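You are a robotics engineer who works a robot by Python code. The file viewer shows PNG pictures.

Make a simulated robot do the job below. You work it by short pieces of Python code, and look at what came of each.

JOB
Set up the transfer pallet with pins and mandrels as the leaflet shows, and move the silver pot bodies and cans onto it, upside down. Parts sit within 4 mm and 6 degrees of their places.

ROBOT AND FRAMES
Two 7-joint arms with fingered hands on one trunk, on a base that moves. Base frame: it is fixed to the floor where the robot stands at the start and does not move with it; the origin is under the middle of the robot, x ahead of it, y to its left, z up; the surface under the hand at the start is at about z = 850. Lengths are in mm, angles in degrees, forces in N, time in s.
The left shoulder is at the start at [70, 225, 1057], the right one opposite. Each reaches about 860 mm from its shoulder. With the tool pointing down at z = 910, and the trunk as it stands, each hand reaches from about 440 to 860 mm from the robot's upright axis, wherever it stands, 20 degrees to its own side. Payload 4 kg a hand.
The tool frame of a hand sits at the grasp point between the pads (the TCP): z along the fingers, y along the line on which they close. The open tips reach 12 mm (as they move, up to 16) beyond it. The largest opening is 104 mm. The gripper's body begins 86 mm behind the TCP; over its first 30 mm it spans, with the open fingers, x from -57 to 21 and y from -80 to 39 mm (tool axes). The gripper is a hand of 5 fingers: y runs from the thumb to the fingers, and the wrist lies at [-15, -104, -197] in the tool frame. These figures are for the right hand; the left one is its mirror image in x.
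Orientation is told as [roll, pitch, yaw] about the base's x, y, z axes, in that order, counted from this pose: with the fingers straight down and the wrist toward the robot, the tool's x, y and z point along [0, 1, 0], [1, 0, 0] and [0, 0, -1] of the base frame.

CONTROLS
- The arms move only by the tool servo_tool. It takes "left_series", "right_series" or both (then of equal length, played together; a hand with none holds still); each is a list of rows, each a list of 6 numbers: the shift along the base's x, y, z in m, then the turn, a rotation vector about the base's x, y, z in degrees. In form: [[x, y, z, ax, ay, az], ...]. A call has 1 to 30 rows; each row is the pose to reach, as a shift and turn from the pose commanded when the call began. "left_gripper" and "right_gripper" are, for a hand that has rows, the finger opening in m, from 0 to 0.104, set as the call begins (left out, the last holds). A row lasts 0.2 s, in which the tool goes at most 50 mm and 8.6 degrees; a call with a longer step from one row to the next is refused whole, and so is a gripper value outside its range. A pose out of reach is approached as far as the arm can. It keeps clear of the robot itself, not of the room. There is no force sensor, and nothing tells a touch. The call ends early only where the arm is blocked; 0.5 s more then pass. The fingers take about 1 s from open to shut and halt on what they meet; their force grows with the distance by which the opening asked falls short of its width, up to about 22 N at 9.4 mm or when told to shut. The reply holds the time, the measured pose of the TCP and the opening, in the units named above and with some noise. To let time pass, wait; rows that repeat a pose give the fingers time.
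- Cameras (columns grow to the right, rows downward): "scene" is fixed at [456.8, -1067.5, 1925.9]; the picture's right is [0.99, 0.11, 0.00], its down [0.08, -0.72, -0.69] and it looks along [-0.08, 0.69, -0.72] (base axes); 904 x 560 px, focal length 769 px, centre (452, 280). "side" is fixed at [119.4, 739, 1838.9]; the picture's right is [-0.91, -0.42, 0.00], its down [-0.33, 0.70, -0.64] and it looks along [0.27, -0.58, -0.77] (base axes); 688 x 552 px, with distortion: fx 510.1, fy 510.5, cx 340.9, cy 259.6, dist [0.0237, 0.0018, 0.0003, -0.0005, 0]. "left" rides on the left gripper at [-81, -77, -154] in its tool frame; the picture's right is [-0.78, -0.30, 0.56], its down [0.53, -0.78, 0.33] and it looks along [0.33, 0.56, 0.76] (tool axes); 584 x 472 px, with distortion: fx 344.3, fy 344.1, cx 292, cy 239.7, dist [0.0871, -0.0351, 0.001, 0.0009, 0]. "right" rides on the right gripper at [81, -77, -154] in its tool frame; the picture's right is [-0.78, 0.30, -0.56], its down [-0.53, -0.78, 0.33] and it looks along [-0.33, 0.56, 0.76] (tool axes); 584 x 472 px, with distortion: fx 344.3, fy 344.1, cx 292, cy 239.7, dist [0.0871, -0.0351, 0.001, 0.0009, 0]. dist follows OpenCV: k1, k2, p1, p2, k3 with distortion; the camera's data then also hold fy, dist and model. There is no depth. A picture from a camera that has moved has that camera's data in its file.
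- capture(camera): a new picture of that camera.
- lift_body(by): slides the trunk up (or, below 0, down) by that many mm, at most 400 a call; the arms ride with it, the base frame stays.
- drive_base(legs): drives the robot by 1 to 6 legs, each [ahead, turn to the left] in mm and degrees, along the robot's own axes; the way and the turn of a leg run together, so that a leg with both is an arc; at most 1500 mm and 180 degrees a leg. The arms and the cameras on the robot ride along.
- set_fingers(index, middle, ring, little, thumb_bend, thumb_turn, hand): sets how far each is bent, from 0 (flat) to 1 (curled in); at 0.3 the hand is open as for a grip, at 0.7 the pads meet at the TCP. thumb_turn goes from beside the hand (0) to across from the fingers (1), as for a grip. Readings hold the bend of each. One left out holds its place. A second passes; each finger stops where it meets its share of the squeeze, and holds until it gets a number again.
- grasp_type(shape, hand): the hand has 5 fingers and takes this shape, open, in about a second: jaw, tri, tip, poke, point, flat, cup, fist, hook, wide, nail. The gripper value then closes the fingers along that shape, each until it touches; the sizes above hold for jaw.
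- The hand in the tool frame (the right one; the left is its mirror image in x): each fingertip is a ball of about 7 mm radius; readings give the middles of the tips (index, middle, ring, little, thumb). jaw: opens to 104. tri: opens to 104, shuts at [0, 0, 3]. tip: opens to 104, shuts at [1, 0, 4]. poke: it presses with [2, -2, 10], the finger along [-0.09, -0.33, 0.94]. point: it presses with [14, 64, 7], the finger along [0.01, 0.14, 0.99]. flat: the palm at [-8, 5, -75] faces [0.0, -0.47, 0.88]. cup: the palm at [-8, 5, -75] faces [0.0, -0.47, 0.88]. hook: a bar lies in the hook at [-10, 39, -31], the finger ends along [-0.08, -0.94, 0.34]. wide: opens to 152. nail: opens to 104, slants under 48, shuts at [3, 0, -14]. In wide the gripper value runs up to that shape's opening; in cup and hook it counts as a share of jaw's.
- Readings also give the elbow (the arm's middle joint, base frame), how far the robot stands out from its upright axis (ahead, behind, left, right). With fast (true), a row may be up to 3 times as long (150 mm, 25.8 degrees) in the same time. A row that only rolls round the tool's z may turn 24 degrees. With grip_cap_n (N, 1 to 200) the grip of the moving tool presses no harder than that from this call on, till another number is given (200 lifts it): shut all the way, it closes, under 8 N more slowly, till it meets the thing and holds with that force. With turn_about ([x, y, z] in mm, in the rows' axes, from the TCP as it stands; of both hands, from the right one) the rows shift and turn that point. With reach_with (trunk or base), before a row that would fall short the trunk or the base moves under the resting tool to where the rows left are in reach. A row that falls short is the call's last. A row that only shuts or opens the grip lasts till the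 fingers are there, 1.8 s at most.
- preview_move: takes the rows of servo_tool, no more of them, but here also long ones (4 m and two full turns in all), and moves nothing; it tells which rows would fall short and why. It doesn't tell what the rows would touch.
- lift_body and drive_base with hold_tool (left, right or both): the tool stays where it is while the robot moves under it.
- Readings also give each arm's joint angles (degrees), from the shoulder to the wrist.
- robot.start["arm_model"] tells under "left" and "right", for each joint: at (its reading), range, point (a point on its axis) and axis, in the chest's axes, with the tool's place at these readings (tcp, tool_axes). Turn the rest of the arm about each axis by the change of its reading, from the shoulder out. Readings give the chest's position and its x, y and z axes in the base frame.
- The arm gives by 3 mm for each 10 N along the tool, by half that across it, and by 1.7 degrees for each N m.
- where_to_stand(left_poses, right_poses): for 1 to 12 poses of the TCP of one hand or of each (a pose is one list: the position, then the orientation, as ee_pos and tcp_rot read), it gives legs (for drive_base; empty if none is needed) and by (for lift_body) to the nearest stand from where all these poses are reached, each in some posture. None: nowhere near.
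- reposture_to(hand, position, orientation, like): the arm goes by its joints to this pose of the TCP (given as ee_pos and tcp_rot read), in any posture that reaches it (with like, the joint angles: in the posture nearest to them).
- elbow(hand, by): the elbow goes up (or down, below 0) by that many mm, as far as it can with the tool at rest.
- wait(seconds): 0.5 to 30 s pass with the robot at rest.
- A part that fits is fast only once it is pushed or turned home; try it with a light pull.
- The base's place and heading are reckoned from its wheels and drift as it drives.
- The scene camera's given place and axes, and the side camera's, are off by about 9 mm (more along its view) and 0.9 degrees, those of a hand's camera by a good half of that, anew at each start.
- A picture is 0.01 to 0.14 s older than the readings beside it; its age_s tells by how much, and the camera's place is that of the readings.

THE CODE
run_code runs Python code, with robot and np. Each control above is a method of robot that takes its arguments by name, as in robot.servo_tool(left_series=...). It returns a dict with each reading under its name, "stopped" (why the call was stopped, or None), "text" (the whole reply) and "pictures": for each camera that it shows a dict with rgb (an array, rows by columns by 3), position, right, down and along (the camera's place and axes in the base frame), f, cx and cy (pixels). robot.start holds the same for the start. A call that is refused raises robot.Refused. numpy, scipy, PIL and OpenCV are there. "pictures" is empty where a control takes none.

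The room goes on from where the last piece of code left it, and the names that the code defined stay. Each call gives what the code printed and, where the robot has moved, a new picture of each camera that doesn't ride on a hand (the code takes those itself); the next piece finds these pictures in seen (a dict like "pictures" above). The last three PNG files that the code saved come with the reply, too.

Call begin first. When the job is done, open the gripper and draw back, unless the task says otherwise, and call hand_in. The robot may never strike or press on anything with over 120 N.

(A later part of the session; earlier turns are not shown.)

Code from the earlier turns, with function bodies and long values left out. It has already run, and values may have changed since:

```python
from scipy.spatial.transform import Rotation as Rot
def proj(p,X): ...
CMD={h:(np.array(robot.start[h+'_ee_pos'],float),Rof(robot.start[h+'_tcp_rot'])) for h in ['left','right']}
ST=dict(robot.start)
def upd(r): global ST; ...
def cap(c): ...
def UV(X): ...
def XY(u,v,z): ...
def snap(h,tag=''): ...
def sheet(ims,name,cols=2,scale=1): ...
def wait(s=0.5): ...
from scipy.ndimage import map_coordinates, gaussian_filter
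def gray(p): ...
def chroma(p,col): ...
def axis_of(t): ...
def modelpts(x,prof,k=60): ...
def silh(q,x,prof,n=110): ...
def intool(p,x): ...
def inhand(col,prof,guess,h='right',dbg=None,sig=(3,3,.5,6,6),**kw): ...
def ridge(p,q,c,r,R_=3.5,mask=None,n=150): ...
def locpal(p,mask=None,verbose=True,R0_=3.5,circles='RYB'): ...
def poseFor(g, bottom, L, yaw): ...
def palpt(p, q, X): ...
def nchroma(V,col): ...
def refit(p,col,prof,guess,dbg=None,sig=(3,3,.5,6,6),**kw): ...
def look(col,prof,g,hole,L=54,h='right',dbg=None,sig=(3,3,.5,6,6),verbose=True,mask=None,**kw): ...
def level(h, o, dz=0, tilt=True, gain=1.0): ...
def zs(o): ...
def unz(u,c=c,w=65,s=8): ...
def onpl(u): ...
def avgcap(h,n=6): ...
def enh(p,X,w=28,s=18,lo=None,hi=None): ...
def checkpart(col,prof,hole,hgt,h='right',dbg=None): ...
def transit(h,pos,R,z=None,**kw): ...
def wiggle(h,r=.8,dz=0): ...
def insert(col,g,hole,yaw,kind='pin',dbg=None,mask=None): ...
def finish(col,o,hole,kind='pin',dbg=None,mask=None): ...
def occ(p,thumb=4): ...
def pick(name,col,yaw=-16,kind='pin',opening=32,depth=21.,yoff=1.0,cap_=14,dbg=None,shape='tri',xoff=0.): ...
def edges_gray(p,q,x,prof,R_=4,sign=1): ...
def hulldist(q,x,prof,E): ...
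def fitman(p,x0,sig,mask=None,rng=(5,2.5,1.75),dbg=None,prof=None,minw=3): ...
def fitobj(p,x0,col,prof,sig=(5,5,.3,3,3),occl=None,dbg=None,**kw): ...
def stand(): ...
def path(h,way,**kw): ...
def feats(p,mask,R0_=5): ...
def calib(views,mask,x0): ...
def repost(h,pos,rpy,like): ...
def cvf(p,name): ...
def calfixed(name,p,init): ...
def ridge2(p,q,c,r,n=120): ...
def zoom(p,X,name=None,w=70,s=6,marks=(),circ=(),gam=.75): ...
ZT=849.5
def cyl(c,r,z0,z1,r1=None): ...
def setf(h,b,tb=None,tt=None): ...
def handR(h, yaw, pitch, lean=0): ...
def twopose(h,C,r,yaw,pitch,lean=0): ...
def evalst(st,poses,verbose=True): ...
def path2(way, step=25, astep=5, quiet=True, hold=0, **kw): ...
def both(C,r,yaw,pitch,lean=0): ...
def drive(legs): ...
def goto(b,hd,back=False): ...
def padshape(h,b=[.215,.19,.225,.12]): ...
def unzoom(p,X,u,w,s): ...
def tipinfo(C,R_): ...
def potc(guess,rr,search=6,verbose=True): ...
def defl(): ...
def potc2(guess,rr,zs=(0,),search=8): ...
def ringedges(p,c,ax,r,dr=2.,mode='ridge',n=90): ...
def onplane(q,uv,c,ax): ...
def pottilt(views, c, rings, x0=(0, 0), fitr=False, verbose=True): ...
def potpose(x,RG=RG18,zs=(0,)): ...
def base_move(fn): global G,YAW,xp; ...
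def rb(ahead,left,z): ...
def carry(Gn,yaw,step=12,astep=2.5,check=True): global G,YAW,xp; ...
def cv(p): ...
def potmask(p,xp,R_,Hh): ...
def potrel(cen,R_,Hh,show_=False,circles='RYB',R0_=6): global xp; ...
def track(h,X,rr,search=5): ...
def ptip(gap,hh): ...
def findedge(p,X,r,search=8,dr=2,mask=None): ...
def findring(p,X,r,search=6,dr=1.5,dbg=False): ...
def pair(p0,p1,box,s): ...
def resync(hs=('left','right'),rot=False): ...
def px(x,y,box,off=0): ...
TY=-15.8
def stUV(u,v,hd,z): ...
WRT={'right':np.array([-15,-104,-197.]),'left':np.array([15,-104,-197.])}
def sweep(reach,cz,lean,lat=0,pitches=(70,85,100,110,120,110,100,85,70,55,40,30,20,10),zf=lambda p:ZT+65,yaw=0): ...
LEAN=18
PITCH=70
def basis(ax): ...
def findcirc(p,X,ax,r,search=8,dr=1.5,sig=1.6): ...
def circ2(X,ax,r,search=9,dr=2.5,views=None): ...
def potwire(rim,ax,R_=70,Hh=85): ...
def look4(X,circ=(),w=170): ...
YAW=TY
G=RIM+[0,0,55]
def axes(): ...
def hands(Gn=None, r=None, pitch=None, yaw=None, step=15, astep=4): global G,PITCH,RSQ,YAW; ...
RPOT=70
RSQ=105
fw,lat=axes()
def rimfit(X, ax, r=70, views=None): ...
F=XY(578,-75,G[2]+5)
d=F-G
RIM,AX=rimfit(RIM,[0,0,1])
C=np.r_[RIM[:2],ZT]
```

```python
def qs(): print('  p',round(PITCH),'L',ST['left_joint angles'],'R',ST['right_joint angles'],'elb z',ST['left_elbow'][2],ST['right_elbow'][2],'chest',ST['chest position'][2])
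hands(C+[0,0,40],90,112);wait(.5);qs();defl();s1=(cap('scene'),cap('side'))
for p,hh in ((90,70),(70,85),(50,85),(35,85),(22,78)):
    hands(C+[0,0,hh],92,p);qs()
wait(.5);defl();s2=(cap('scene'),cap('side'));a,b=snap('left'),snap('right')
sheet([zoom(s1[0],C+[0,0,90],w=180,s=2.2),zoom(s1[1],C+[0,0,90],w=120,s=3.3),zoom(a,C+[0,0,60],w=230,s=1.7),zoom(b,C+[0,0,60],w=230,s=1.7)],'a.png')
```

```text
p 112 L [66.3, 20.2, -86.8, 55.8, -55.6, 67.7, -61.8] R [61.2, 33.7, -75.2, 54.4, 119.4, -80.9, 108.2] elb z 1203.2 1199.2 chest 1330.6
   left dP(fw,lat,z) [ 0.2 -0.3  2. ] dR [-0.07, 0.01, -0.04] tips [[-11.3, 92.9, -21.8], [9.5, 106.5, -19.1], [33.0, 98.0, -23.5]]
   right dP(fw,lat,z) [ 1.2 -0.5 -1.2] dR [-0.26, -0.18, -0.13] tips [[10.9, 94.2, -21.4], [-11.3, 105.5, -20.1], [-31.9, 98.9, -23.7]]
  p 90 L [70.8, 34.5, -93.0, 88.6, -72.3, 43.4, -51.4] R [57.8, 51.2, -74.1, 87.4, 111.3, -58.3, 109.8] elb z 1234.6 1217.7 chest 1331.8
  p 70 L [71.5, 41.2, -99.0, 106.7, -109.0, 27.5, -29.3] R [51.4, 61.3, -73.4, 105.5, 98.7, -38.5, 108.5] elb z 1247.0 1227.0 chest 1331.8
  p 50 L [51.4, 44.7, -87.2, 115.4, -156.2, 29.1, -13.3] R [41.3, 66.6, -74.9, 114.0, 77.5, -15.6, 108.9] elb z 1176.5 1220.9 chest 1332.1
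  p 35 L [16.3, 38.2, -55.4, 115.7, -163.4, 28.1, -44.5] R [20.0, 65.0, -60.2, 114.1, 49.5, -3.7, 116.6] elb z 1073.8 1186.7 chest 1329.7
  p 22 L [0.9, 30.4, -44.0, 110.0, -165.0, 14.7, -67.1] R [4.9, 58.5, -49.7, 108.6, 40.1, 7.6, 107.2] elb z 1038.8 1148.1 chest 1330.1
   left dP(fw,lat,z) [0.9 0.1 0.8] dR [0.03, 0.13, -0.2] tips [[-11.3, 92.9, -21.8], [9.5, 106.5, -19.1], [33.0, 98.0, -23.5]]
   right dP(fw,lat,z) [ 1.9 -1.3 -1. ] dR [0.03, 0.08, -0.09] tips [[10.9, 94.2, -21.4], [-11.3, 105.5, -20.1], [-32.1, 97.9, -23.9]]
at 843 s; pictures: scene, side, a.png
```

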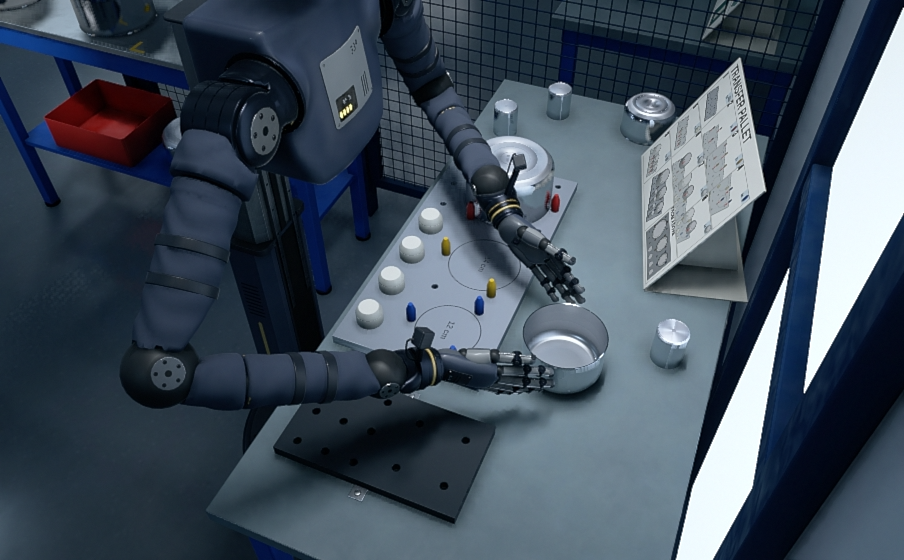

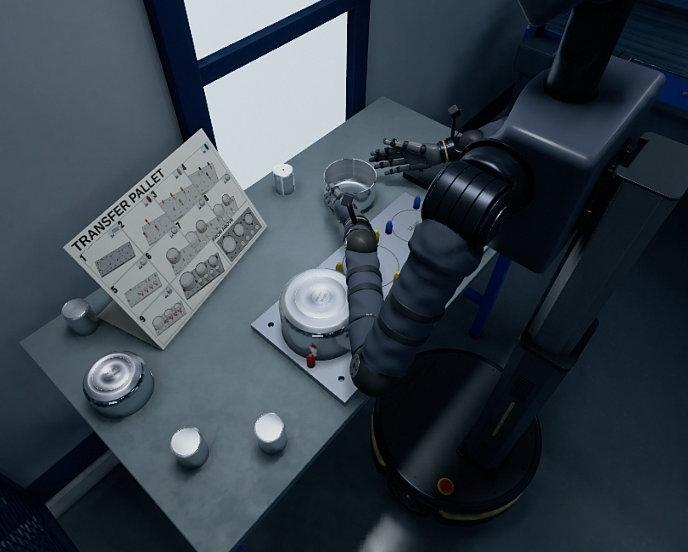

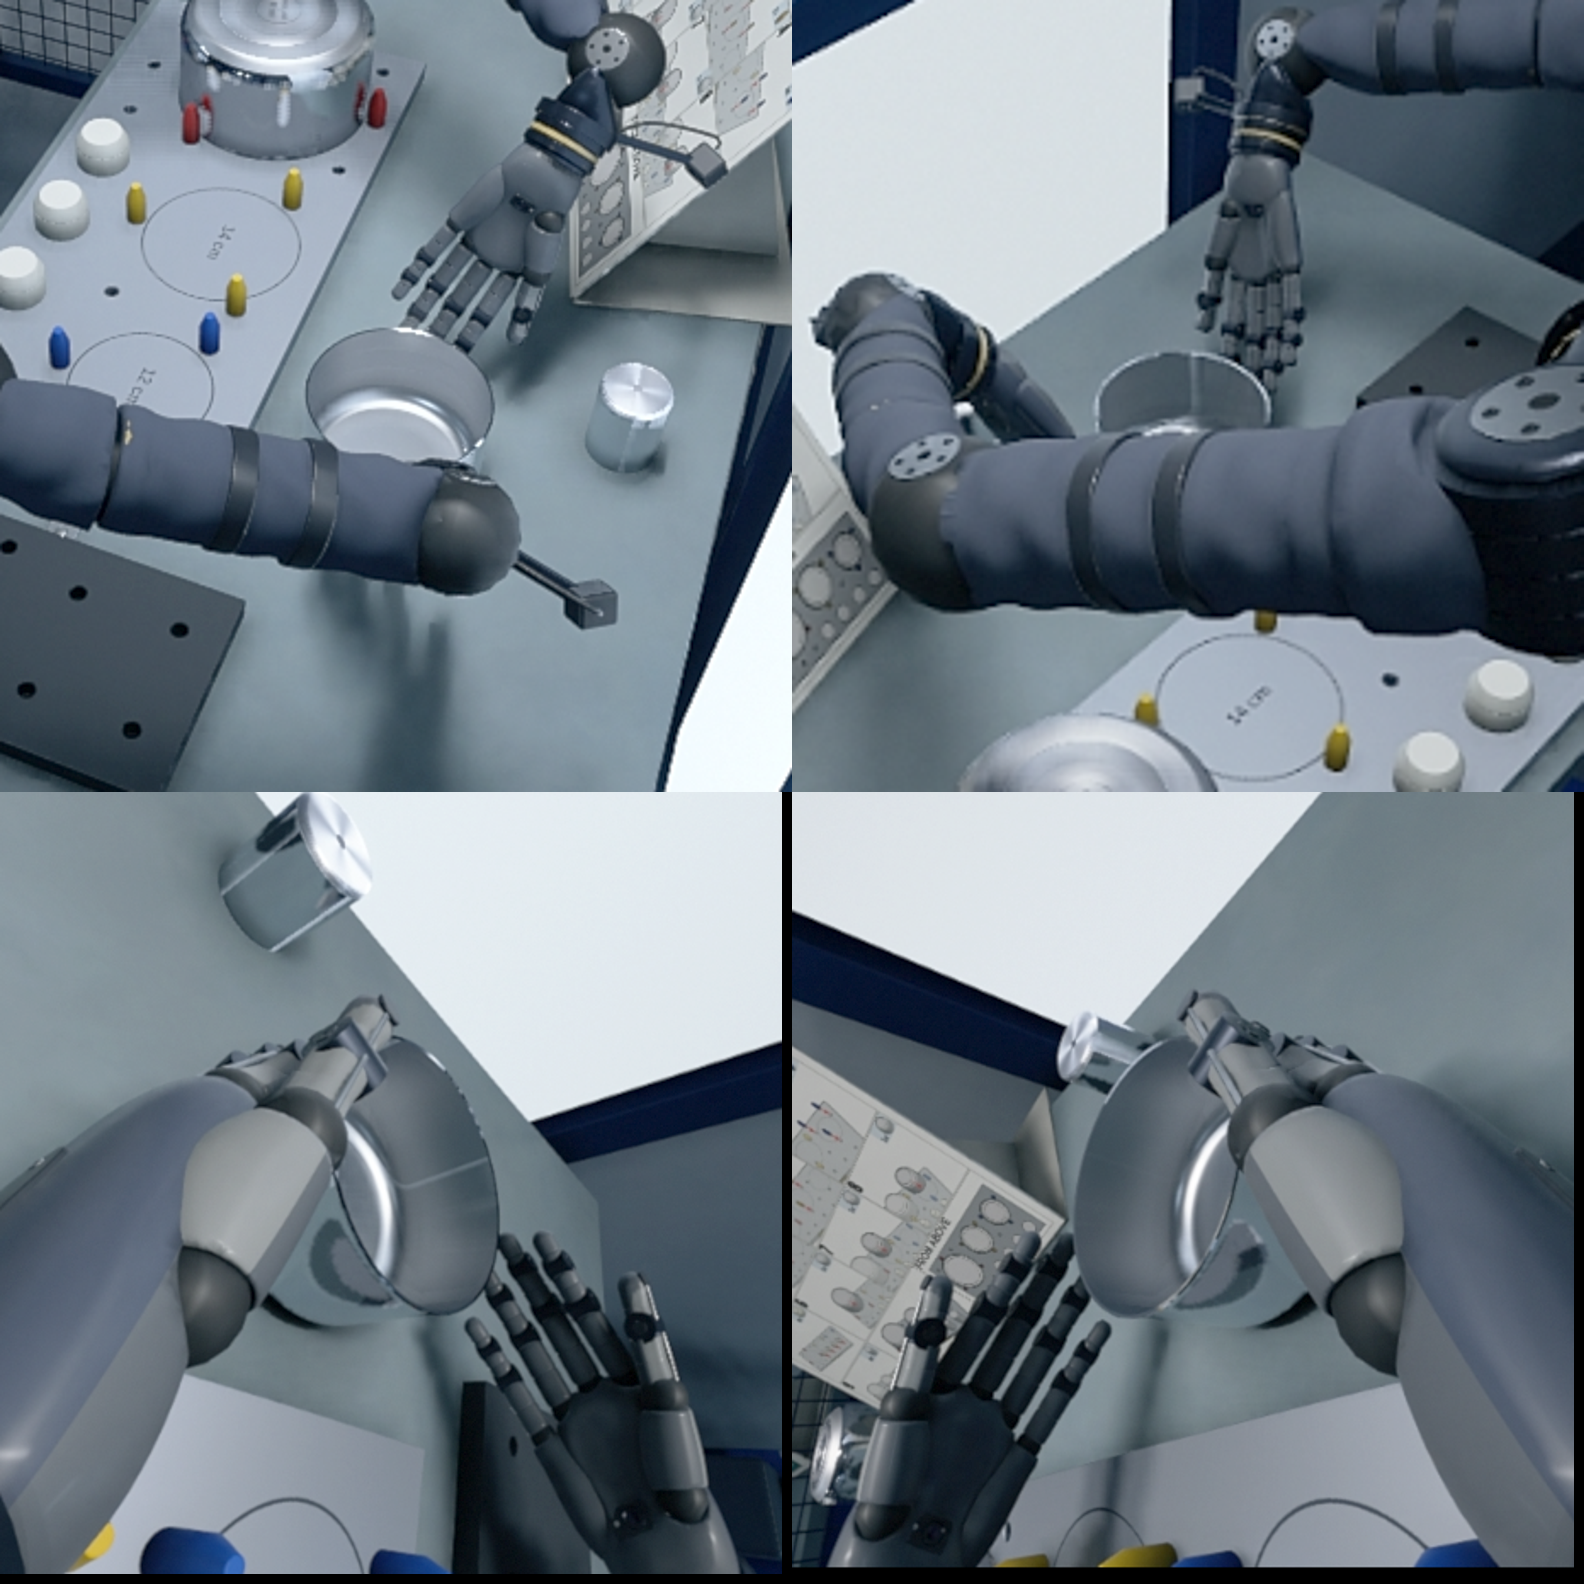

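```python
hands(C+[0,0,150],100,45);hands(XY(520,-40,1110),110,68);qs()
base_move(lambda:robot.lift_body(by=30))
base_move(lambda:robot.drive_base(legs=[[-140,0],[0,-37],[175,0],[0,37.4]]));resync(rot=True)
print(UV(np.r_[stand()[:2],0]));qs()
hands(C+[0,0,200],100,70,yaw=TY);hands(C+[0,0,100],95);wait(.5);defl()
RIM,AX=rimfit(RIM,[0,0,1]);C=np.r_[RIM[:2],ZT]
hands(C+[0,0,45],90,118);qs()
for p,hh in ((90,70),(70,85),(50,85),(38,85),(28,78)):
    hands(C+[0,0,hh],92,p);qs();print('     elbow',UV(np.array(ST['left_elbow'])),'wrist',UV(CMD['left'][0]+CMD['left'][1]@WRT['left']))
wait(.5);defl()
```

```text
p 68 L [35.3, 31.7, -23.3, 130.9, -109.4, 89.8, -35.9] R [60.4, 71.5, -57.7, 129.1, 97.9, -52.6, 132.4] elb z 1110.2 1279.0 chest 1329.9
stopped None (51.0, -14.6, -16.2, 1359.8) G [ 489.5 -180.1 1139.9] yaw -15.8
stopped None (19.4, -115.6, -15.6, 1359.1) G [ 459.6 -276.5 1139.2] yaw -15.200000000000001
[  50.1 -106.     0. ]
  p 68 L [35.1, 31.2, -22.7, 130.7, -109.3, 90.2, -36.1] R [61.8, 71.5, -59.0, 129.0, 98.2, -52.6, 132.5] elb z 1136.5 1313.6 chest 1359.1
   left dP(fw,lat,z) [ 0.4 -0.3 -2.3] dR [-0.3, 0.13, 0.15] tips [[-11.3, 92.9, -21.8], [9.5, 106.5, -19.1], [33.0, 98.0, -23.5]]
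   right dP(fw,lat,z) [-0.8 -0.6  0.4] dR [-0.15, 0.11, 0.1] tips [[10.9, 94.2, -21.4], [-11.3, 105.5, -20.1], [-32.5, 98.5, -24.1]]
  rim UV [578.1 -78.2 935.2] axis(fw,lat,z) [-0.013, -0.017, 1.0] r 69.9 score 0.7
  p 118 L [50.6, 13.7, -34.2, 37.7, -98.3, 98.3, -70.6] R [59.2, 16.2, -70.0, 39.2, 113.4, -83.1, 111.9] elb z 1167.6 1198.7 chest 1358.8
  p 90 L [29.8, 27.2, -27.8, 85.5, -103.9, 83.5, -65.7] R [53.3, 38.1, -71.6, 86.1, 98.5, -54.8, 121.4] elb z 1109.5 1205.4 chest 1360.8
     elbow [ 286.7  262.2 1109.5] wrist [ 572.8  154.6 1154.9]
  p 70 L [16.7, 32.4, -23.9, 104.0, -111.4, 69.5, -71.4] R [49.1, 46.8, -74.4, 104.6, 76.2, -37.6, 129.2] elb z 1096.7 1206.6 chest 1358.3
     elbow [ 222.9  291.5 1096.7] wrist [ 492.6  154.6 1153.9]
  p 50 L [1.8, 34.6, -21.5, 112.2, -118.4, 49.1, -85.5] R [33.4, 49.3, -68.8, 112.4, 40.9, -25.3, 138.6] elb z 1084.1 1171.9 chest 1358.3
     elbow [ 146.6  301.1 1084.1] wrist [ 422.7  154.6 1111.4]
  p 38 L [-5.5, 34.3, -21.3, 112.0, -117.2, 35.2, -100.2] R [20.3, 47.2, -61.0, 112.2, 20.0, -18.5, 140.2] elb z 1080.8 1139.2 chest 1358.7
     elbow [ 110.2  299.7 1080.8] wrist [ 389.3  154.6 1075.3]
  p 28 L [-8.1, 35.8, -25.6, 107.8, -105.9, 20.7, -120.0] R [8.2, 42.3, -52.1, 108.1, 6.9, -10.1, 136.3] elb z 1086.7 1109.8 chest 1358.7
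     elbow [ 102.3  302.9 1086.7] wrist [ 367.8  154.6 1033.4]
   left dP(fw,lat,z) [ 0.4  2.4 -0.1] dR [-0.03, 0.18, -0.04] tips [[-11.3, 92.9, -21.8], [9.5, 106.5, -19.1], [33.0, 98.0, -23.5]]
   right dP(fw,lat,z) [-1.  -0.5 -0. ] dR [-0.14, 0.07, -0.02] tips [[10.9, 94.2, -21.4], [-11.3, 105.5, -20.1], [-32.5, 98.5, -24.1]]
at 874 s; pictures: scene, side
```

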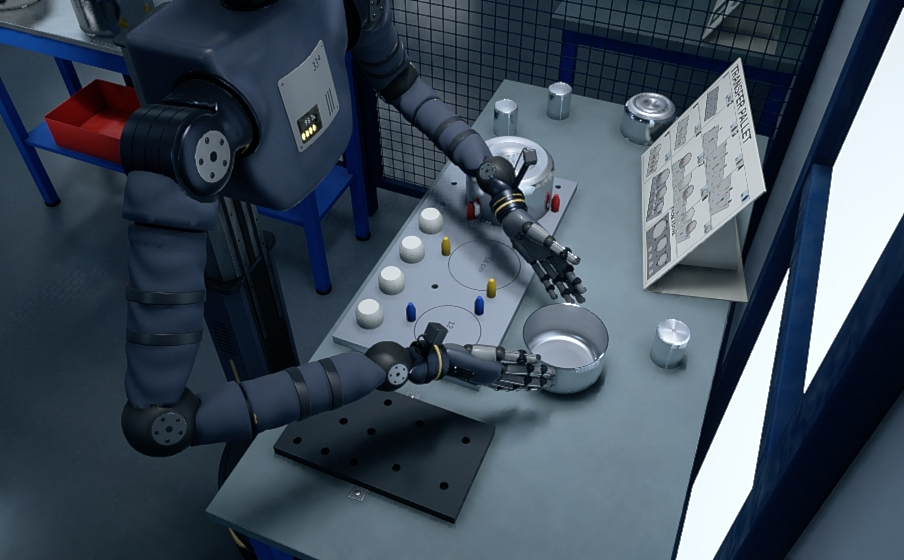

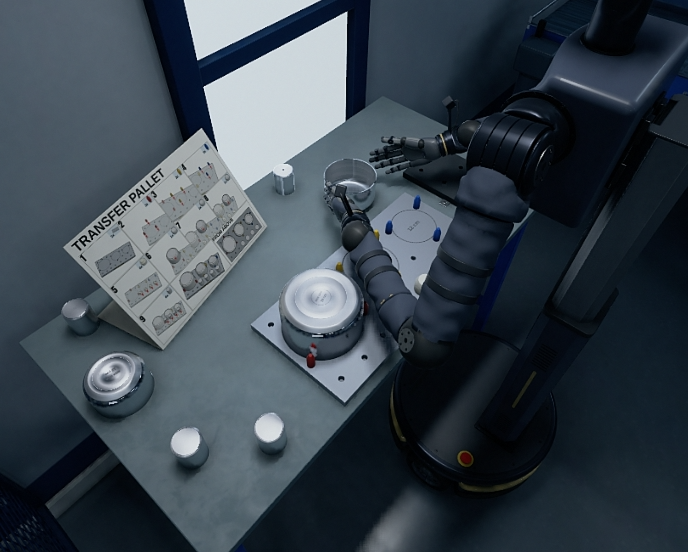

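```python
hands(C+[0,0,85],92,70);hands(C+[0,0,45],88,118);wait(.5);qs()
RIM,AX=rimfit(RIM,[0,0,1]);C=np.r_[RIM[:2],ZT]
hands(C+[0,0,38],78);wait(.5);tipinfo(C,70)
hands(r=66);wait(.5)
for h in ('left','right'): upd(robot.set_fingers(index=.3,ring=.3,hand=h))
RIM,AX=rimfit(RIM,[0,0,1]);tipinfo(np.r_[RIM[:2],ZT],70)
hands(r=53);wait(.5);RIM,AX=rimfit(RIM,AX);defl()
hands(G+[0,0,12]);wait(.5);RIM,AX=rimfit(RIM+[0,0,10],AX);defl()
look4(RIM,potwire(RIM,-AX))
```

```text
p 118 L [50.6, 13.5, -34.3, 37.6, -98.1, 98.1, -70.6] R [60.8, 16.3, -75.2, 38.8, 118.2, -81.6, 111.1] elb z 1167.2 1205.8 chest 1360.4
  rim UV [577.4 -78.4 934.5] axis(fw,lat,z) [0.004, -0.012, 1.0] r 69.8 score 0.48
   left gap to wall [ 7.3  3.7  8.4 19.5] h [36.5 34.  53.1 85.3] fw [ 23.4  -1.4 -17.9] bend [0.01, 0.0, 0.0] arm defl 0.8 rot [-0.1 -0.  -0. ]
   right gap to wall [ 6.9  4.8  9.5 20.9] h [35.4 35.7 52.3 83.7] fw [ 22.2  -2.7 -17.9] bend [0.01, 0.0, 0.0] arm defl 0.5 rot [ 0.3 -0.3  0.2]
  rim UV [584.2 -87.5 936.8] axis(fw,lat,z) [0.024, -0.047, 0.999] r 69.9 score 0.48
   left gap to wall [ 2.2  8.5  1.6 28.2] h [45.  37.3 58.3 85.1] fw [ 12.5  -8.4 -14.2] bend [0.1, 0.02, 0.12] arm defl 8.5 rot [ 1.4 -0.5 -0.9]
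   right gap to wall [-5.7 -5.  -4.8 13.5] h [38.  34.  55.5 83. ] fw [ 15.8  -8.3 -21.4] bend [0.04, 0.01, 0.03] arm defl -8.7 rot [-2.   0.5  0.7]
  rim UV [582.6 -85.9 934.7] axis(fw,lat,z) [0.012, -0.022, 1.0] r 69.9 score 0.46
   left dP(fw,lat,z) [-0.2 14.  -4. ] dR [3.05, 0.34, -1.59] tips [[-2.6, 89.4, -17.0], [11.4, 104.2, -16.3], [26.5, 89.9, -16.4]]
   right dP(fw,lat,z) [ -0.2 -15.   -3.6] dR [-3.72, -0.04, 1.61] tips [[7.9, 92.5, -21.1], [-11.0, 107.4, -19.6], [-33.0, 94.9, -21.5]]
  rim UV [583.  -84.4 944.2] axis(fw,lat,z) [0.026, -0.035, 0.999] r 69.7 score 0.49
   left dP(fw,lat,z) [-1.3 14.6 -5.9] dR [3.19, 0.42, -1.55] tips [[-3.3, 90.0, -17.2], [11.4, 104.2, -16.3], [27.0, 90.1, -16.3]]
   right dP(fw,lat,z) [ -0.3 -14.   -5.4] dR [-3.39, -0.32, 1.54] tips [[7.9, 92.5, -21.1], [-11.0, 107.4, -19.6], [-31.9, 95.4, -20.4]]
at 891 s; pictures: scene, side, a.png
```

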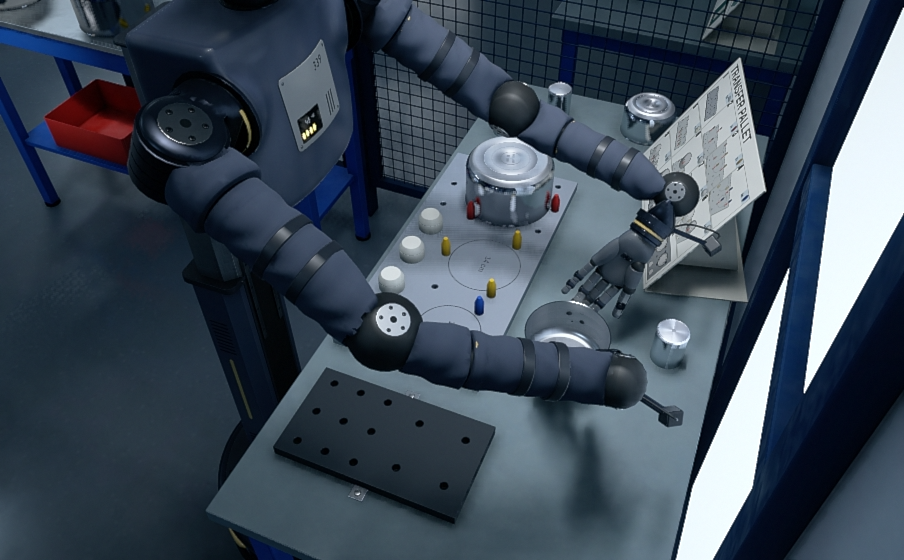

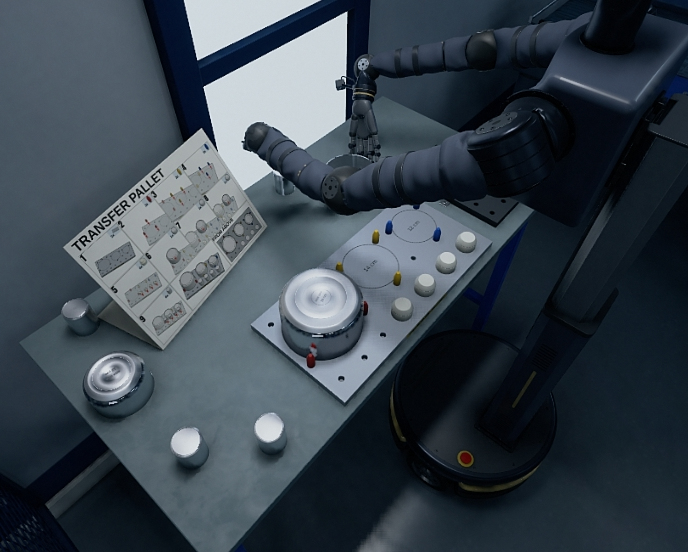

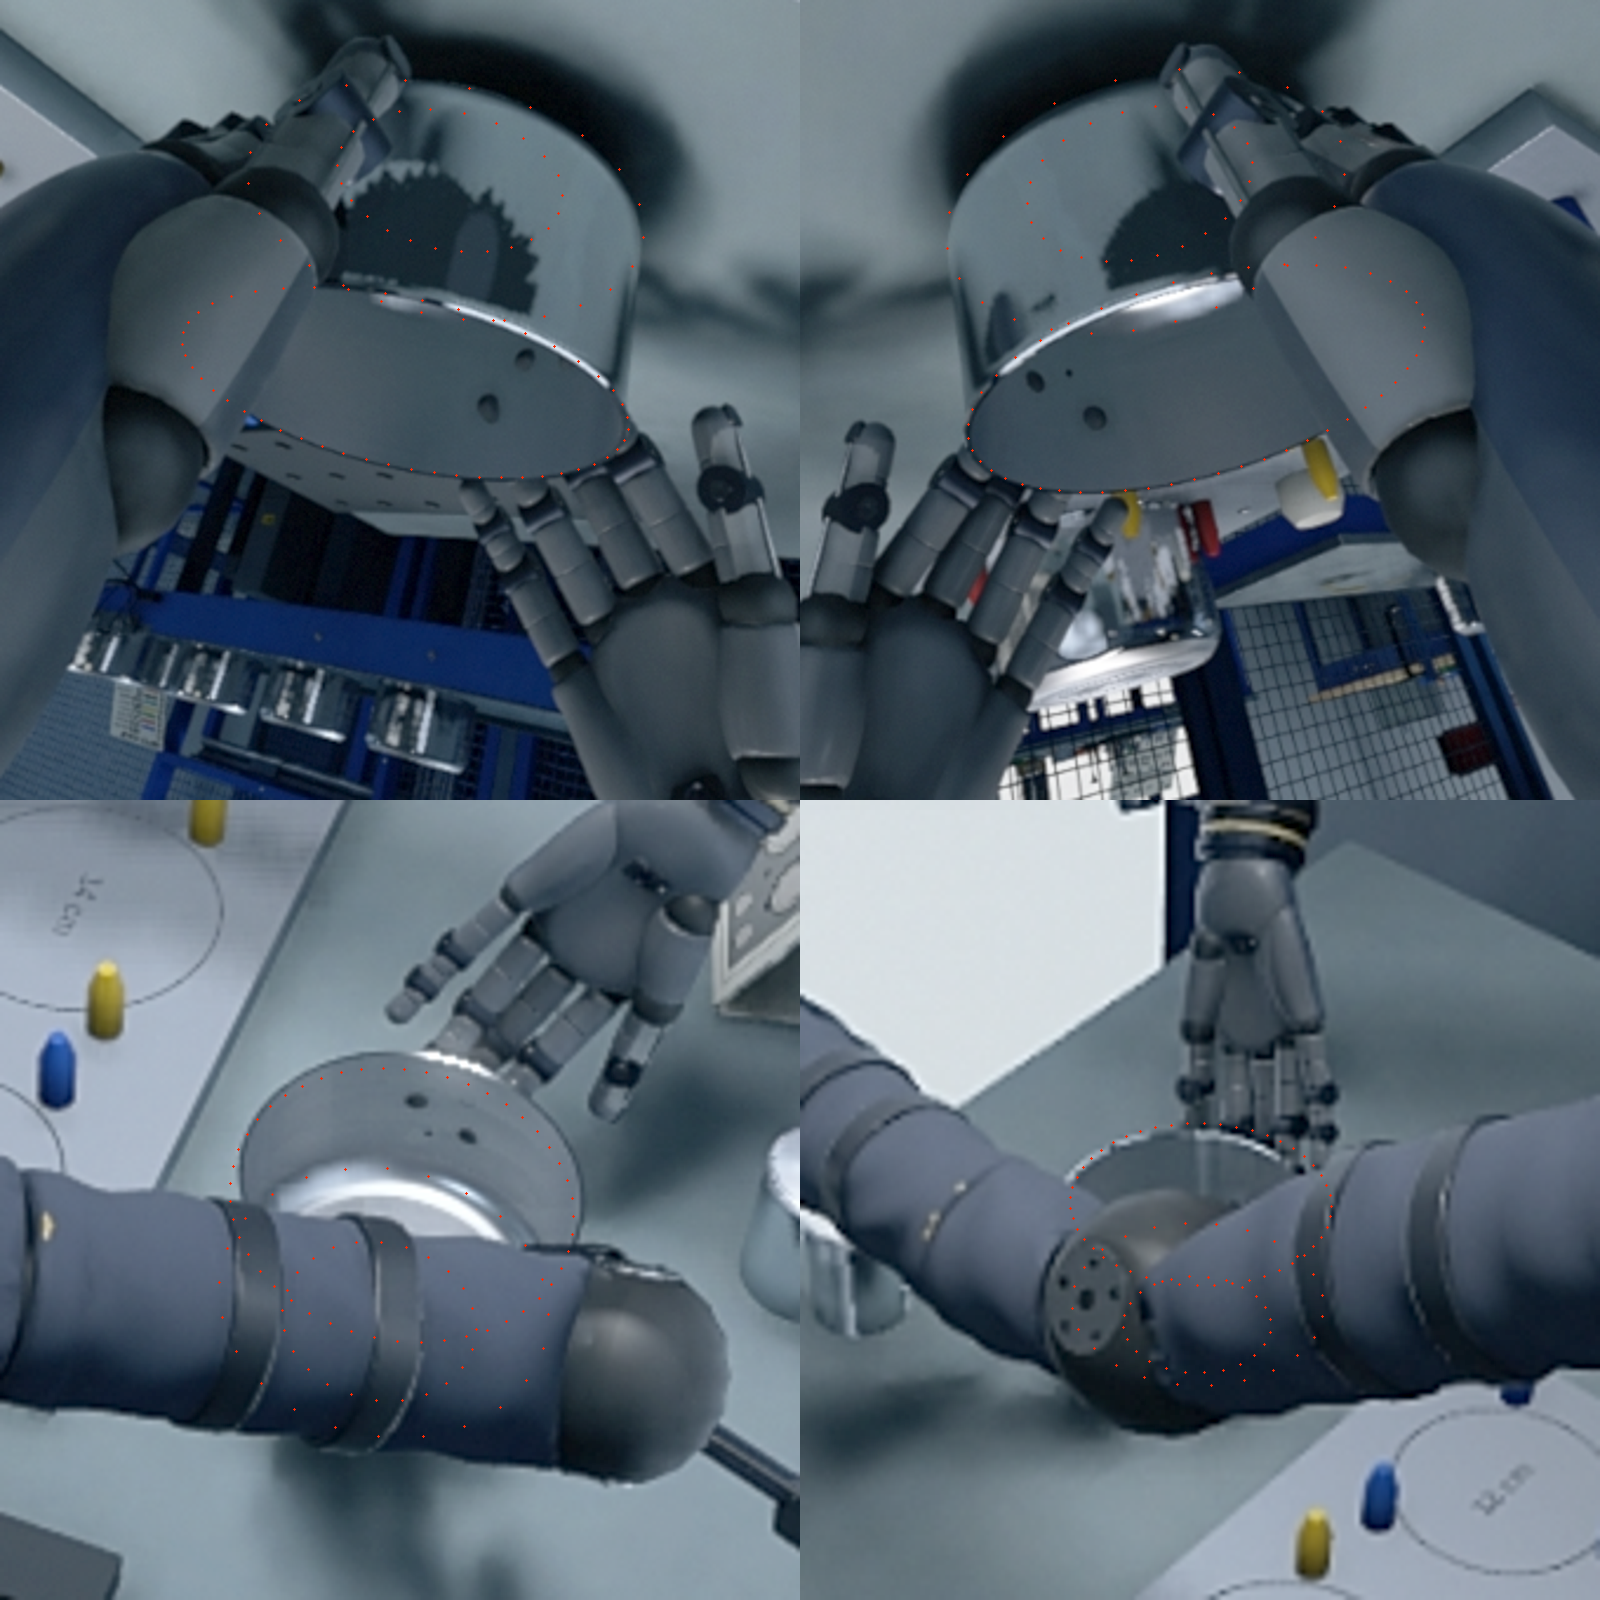

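```python
def lowest(rim,ax,R_=70,Hh=85,sh=16):
    # ax points from the base to the rim
    s=np.hypot(ax[0],ax[1]);c=rim-ax*(Hh-sh);return min(rim[2]-R_*s,c[2]-(R_-sh)*s-sh)
def turn(dp,clear=11,fit=True):
    global RIM,AX
    f,l=axes();Rm=Rot.from_rotvec(l*dp,degrees=True).as_matrix();rim=G+Rm@(RIM-G);ax=Rm@AX
    dz=ZT+clear-lowest(rim,ax);hands(G+[0,0,dz],pitch=PITCH+dp,astep=3,step=8);wait(.5);rim=rim+[0,0,dz]
    if fit:
        RIM,AX=rimfit(rim,ax);slip=np.degrees(np.arccos(np.clip(AX@ax,-1,1)));print('  pitch',PITCH,'off prediction',np.round(RIM-rim,1),round(slip,1),'lowest',round(lowest(RIM,AX)-ZT,1))
        return slip<5 and np.linalg.norm(RIM-rim)<7
    RIM,AX=rim,ax;return True
hands(r=51)
for i in range(6):
    ok=turn(-15)
    if not ok: break
defl();qs();look4(RIM-AX*40,potwire(RIM,-AX))
```

```text
rim UV [572.9 -85.2 955.8] axis(fw,lat,z) [-0.22, -0.041, 0.975] r 69.9 score 0.49
  pitch 103 off prediction [ 1.4 -1.2 -0.5] 0.9 lowest 11.0
  rim UV [560.8 -84.9 962.8] axis(fw,lat,z) [-0.455, -0.031, 0.89] r 69.8 score 0.49
  pitch 88 off prediction [-0.7  0.5  0. ] 0.9 lowest 11.2
  rim UV [550.3 -84.3 962.5] axis(fw,lat,z) [-0.663, -0.03, 0.748] r 69.8 score 0.54
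  pitch 73 off prediction [-0.2  0.6 -1.4] 0.5 lowest 9.5
  rim UV [541.5 -83.3 959.9] axis(fw,lat,z) [-0.823, -0.033, 0.568] r 69.6 score 0.53
  pitch 58 off prediction [-0.5  1.2  0.3] 1.1 lowest 10.8
  rim UV [535.1 -85.3 950.5] axis(fw,lat,z) [-0.935, -0.03, 0.354] r 69.5 score 0.49
  pitch 43 off prediction [-1.3 -1.7  0. ] 1.1 lowest 10.1
  rim UV [532.1 -82.2 934.7] axis(fw,lat,z) [-0.994, -0.01, 0.109] r 69.9 score 0.49
  pitch 28 off prediction [ 0.6  3.1 -2.4] 1.3 lowest 8.0
   left dP(fw,lat,z) [ 4.8 16.8 -7.2] dR [2.5, 0.76, 3.04] tips [[-1.5, 89.6, -18.5], [11.4, 104.2, -16.3], [27.0, 90.1, -16.3]]
   right dP(fw,lat,z) [  6.7 -13.2  -6.2] dR [-2.65, 0.46, -3.28] tips [[7.3, 93.5, -20.9], [-12.2, 107.0, -20.4], [-33.2, 94.7, -20.5]]
  p 28 L [-7.4, 32.2, -28.4, 110.5, -133.0, 21.6, -96.3] R [8.5, 37.3, -53.2, 109.6, -4.0, -19.3, 143.7] elb z 1074.1 1092.2 chest 1357.4
at 905 s; pictures: scene, side, a.png
```

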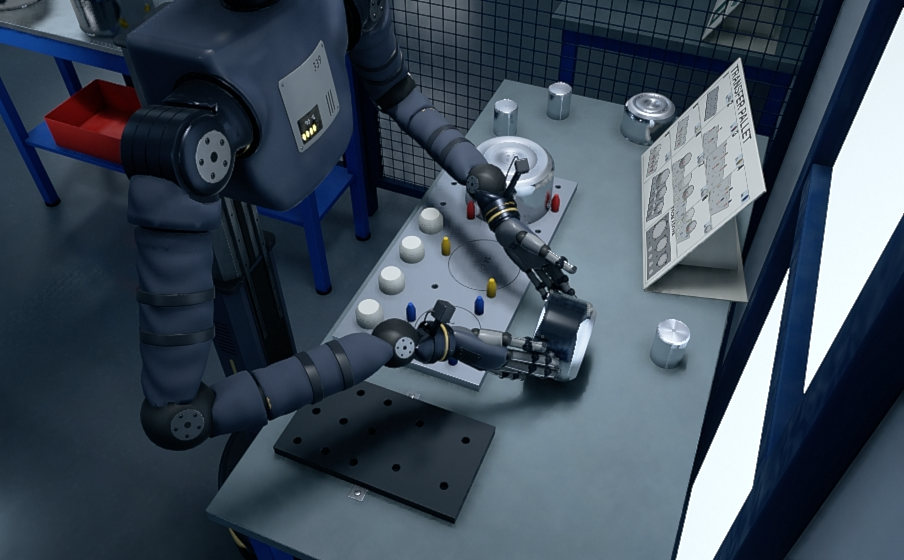

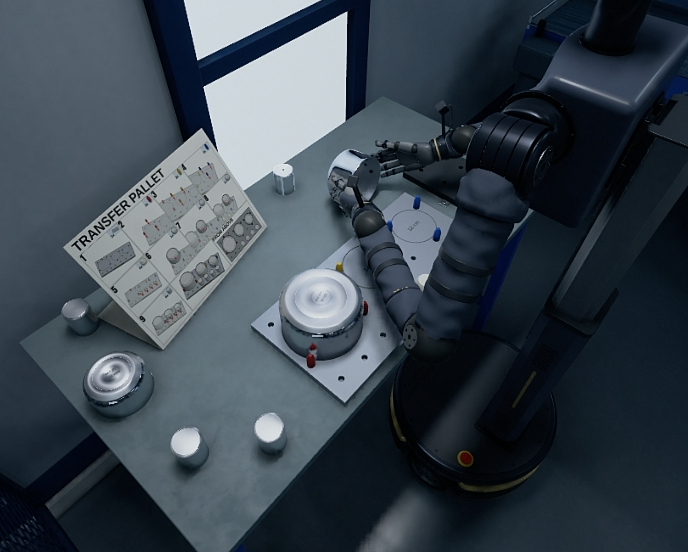

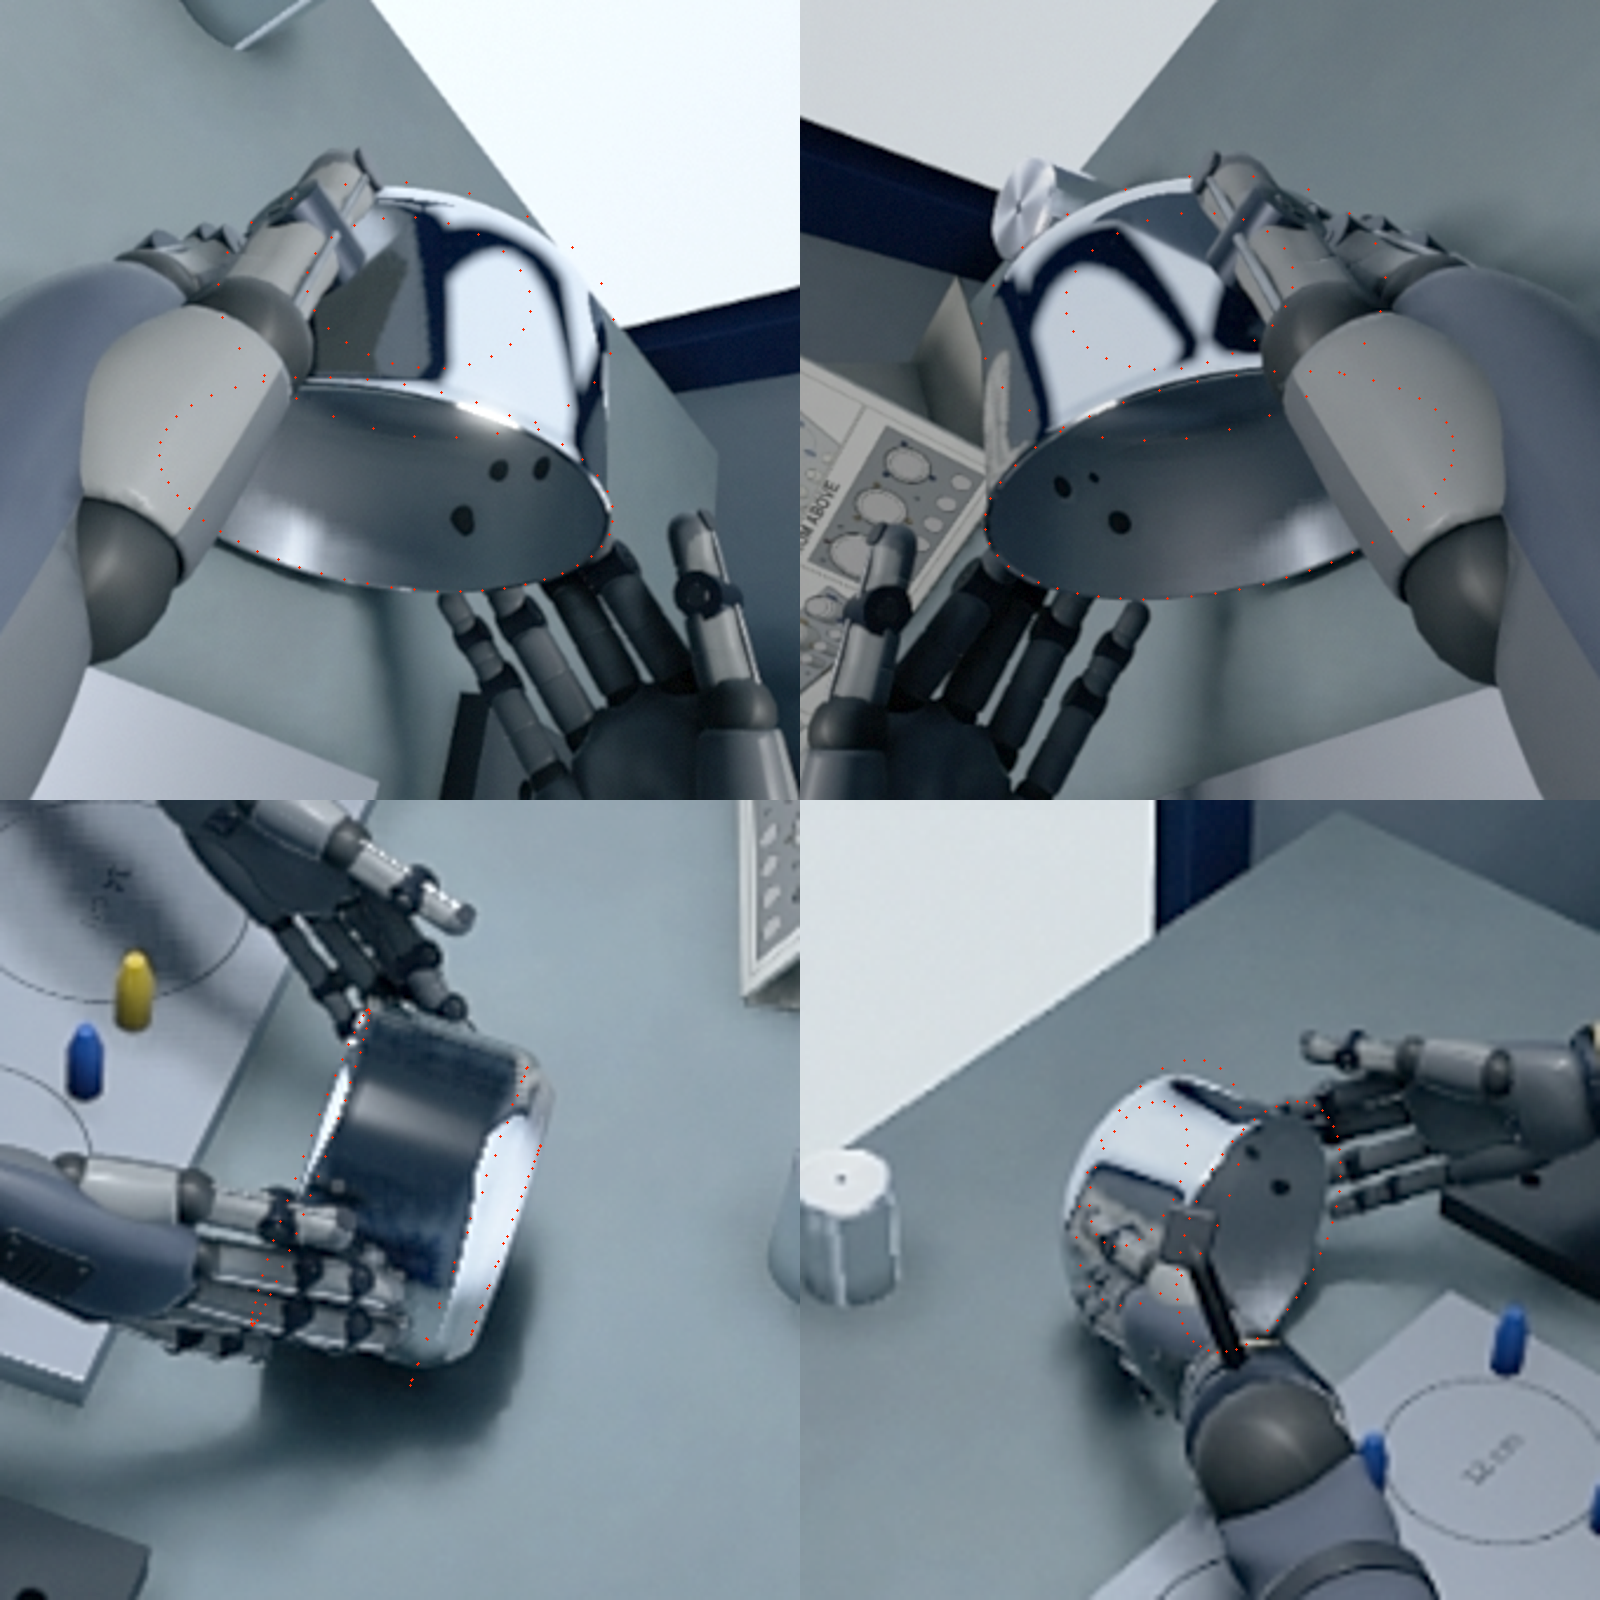

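```python
turn(-6,clear=7)
hands(G+[0,0,ZT-2-lowest(RIM,AX)],step=3);wait(.5);RIM,AX=rimfit(RIM*[1,1,0]+[0,0,ZT+70],AX);defl()
hands(G+fw*2+[0,0,-2],r=61);wait(.5);RIM,AX=rimfit(RIM,AX)
for h in ('left','right'): upd(robot.set_fingers(index=0,ring=0,hand=h))
RIM,AX=rimfit(RIM,AX)
for r_ in (67,71,75,79):
    hands(G+fw*.7,r=r_);wait(.5);RIM,AX=rimfit(RIM,AX)
wait(2);RIM,AX=rimfit(RIM,AX);defl();look4(RIM-AX*40,potwire(RIM,-AX))
```

```text
rim UV [530.5 -82.1 925.3] axis(fw,lat,z) [-1.0, -0.022, 0.002] r 70.0 score 0.55
  pitch 22 off prediction [-1.5  0.5 -1.5] 0.7 lowest 5.6
  rim UV [531.1 -80.9 919.6] axis(fw,lat,z) [-1.0, -0.017, -0.003] r 70.1 score 0.51
   left dP(fw,lat,z) [ 3.6 19.  -7.9] dR [2.0, 0.47, 3.07] tips [[-1.5, 89.6, -18.5], [11.4, 104.2, -16.3], [26.4, 88.5, -15.8]]
   right dP(fw,lat,z) [  6.4 -13.4  -3. ] dR [-2.44, 0.26, -3.22] tips [[8.1, 92.8, -20.2], [-11.4, 106.0, -19.6], [-33.4, 93.9, -19.8]]
  rim UV [528.7 -83.3 920.3] axis(fw,lat,z) [-0.999, -0.037, 0.001] r 69.7 score 0.53
  rim UV [533.  -78.9 919.6] axis(fw,lat,z) [-1.0, -0.009, 0.01] r 70.1 score 0.52
  rim UV [531.3 -76.  919.6] axis(fw,lat,z) [-1.0, 0.009, 0.009] r 70.0 score 0.52
  rim UV [530.6 -78.3 919.9] axis(fw,lat,z) [-1.0, -0.007, -0.002] r 70.1 score 0.51
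  rim UV [530.9 -78.  919. ] axis(fw,lat,z) [-1.0, 0.007, -0.0] r 70.2 score 0.51
  rim UV [530.3 -77.1 918.7] axis(fw,lat,z) [-1.0, 0.004, 0.004] r 70.1 score 0.5
  rim UV [530.2 -76.7 918.5] axis(fw,lat,z) [-1.0, 0.006, 0.003] r 70.1 score 0.5
   left dP(fw,lat,z) [ 0.1  1.8 -0.5] dR [-0.06, 0.17, -0.24] tips [[-12.0, 98.3, -27.6], [11.0, 103.1, -15.8], [31.9, 98.2, -23.9]]
   right dP(fw,lat,z) [-0.1  1.3  0.1] dR [-0.01, 0.22, 0.03] tips [[7.9, 94.1, -22.5], [-10.3, 101.7, -13.8], [-32.1, 95.8, -21.4]]
at 921 s; pictures: scene, side, a.png
```

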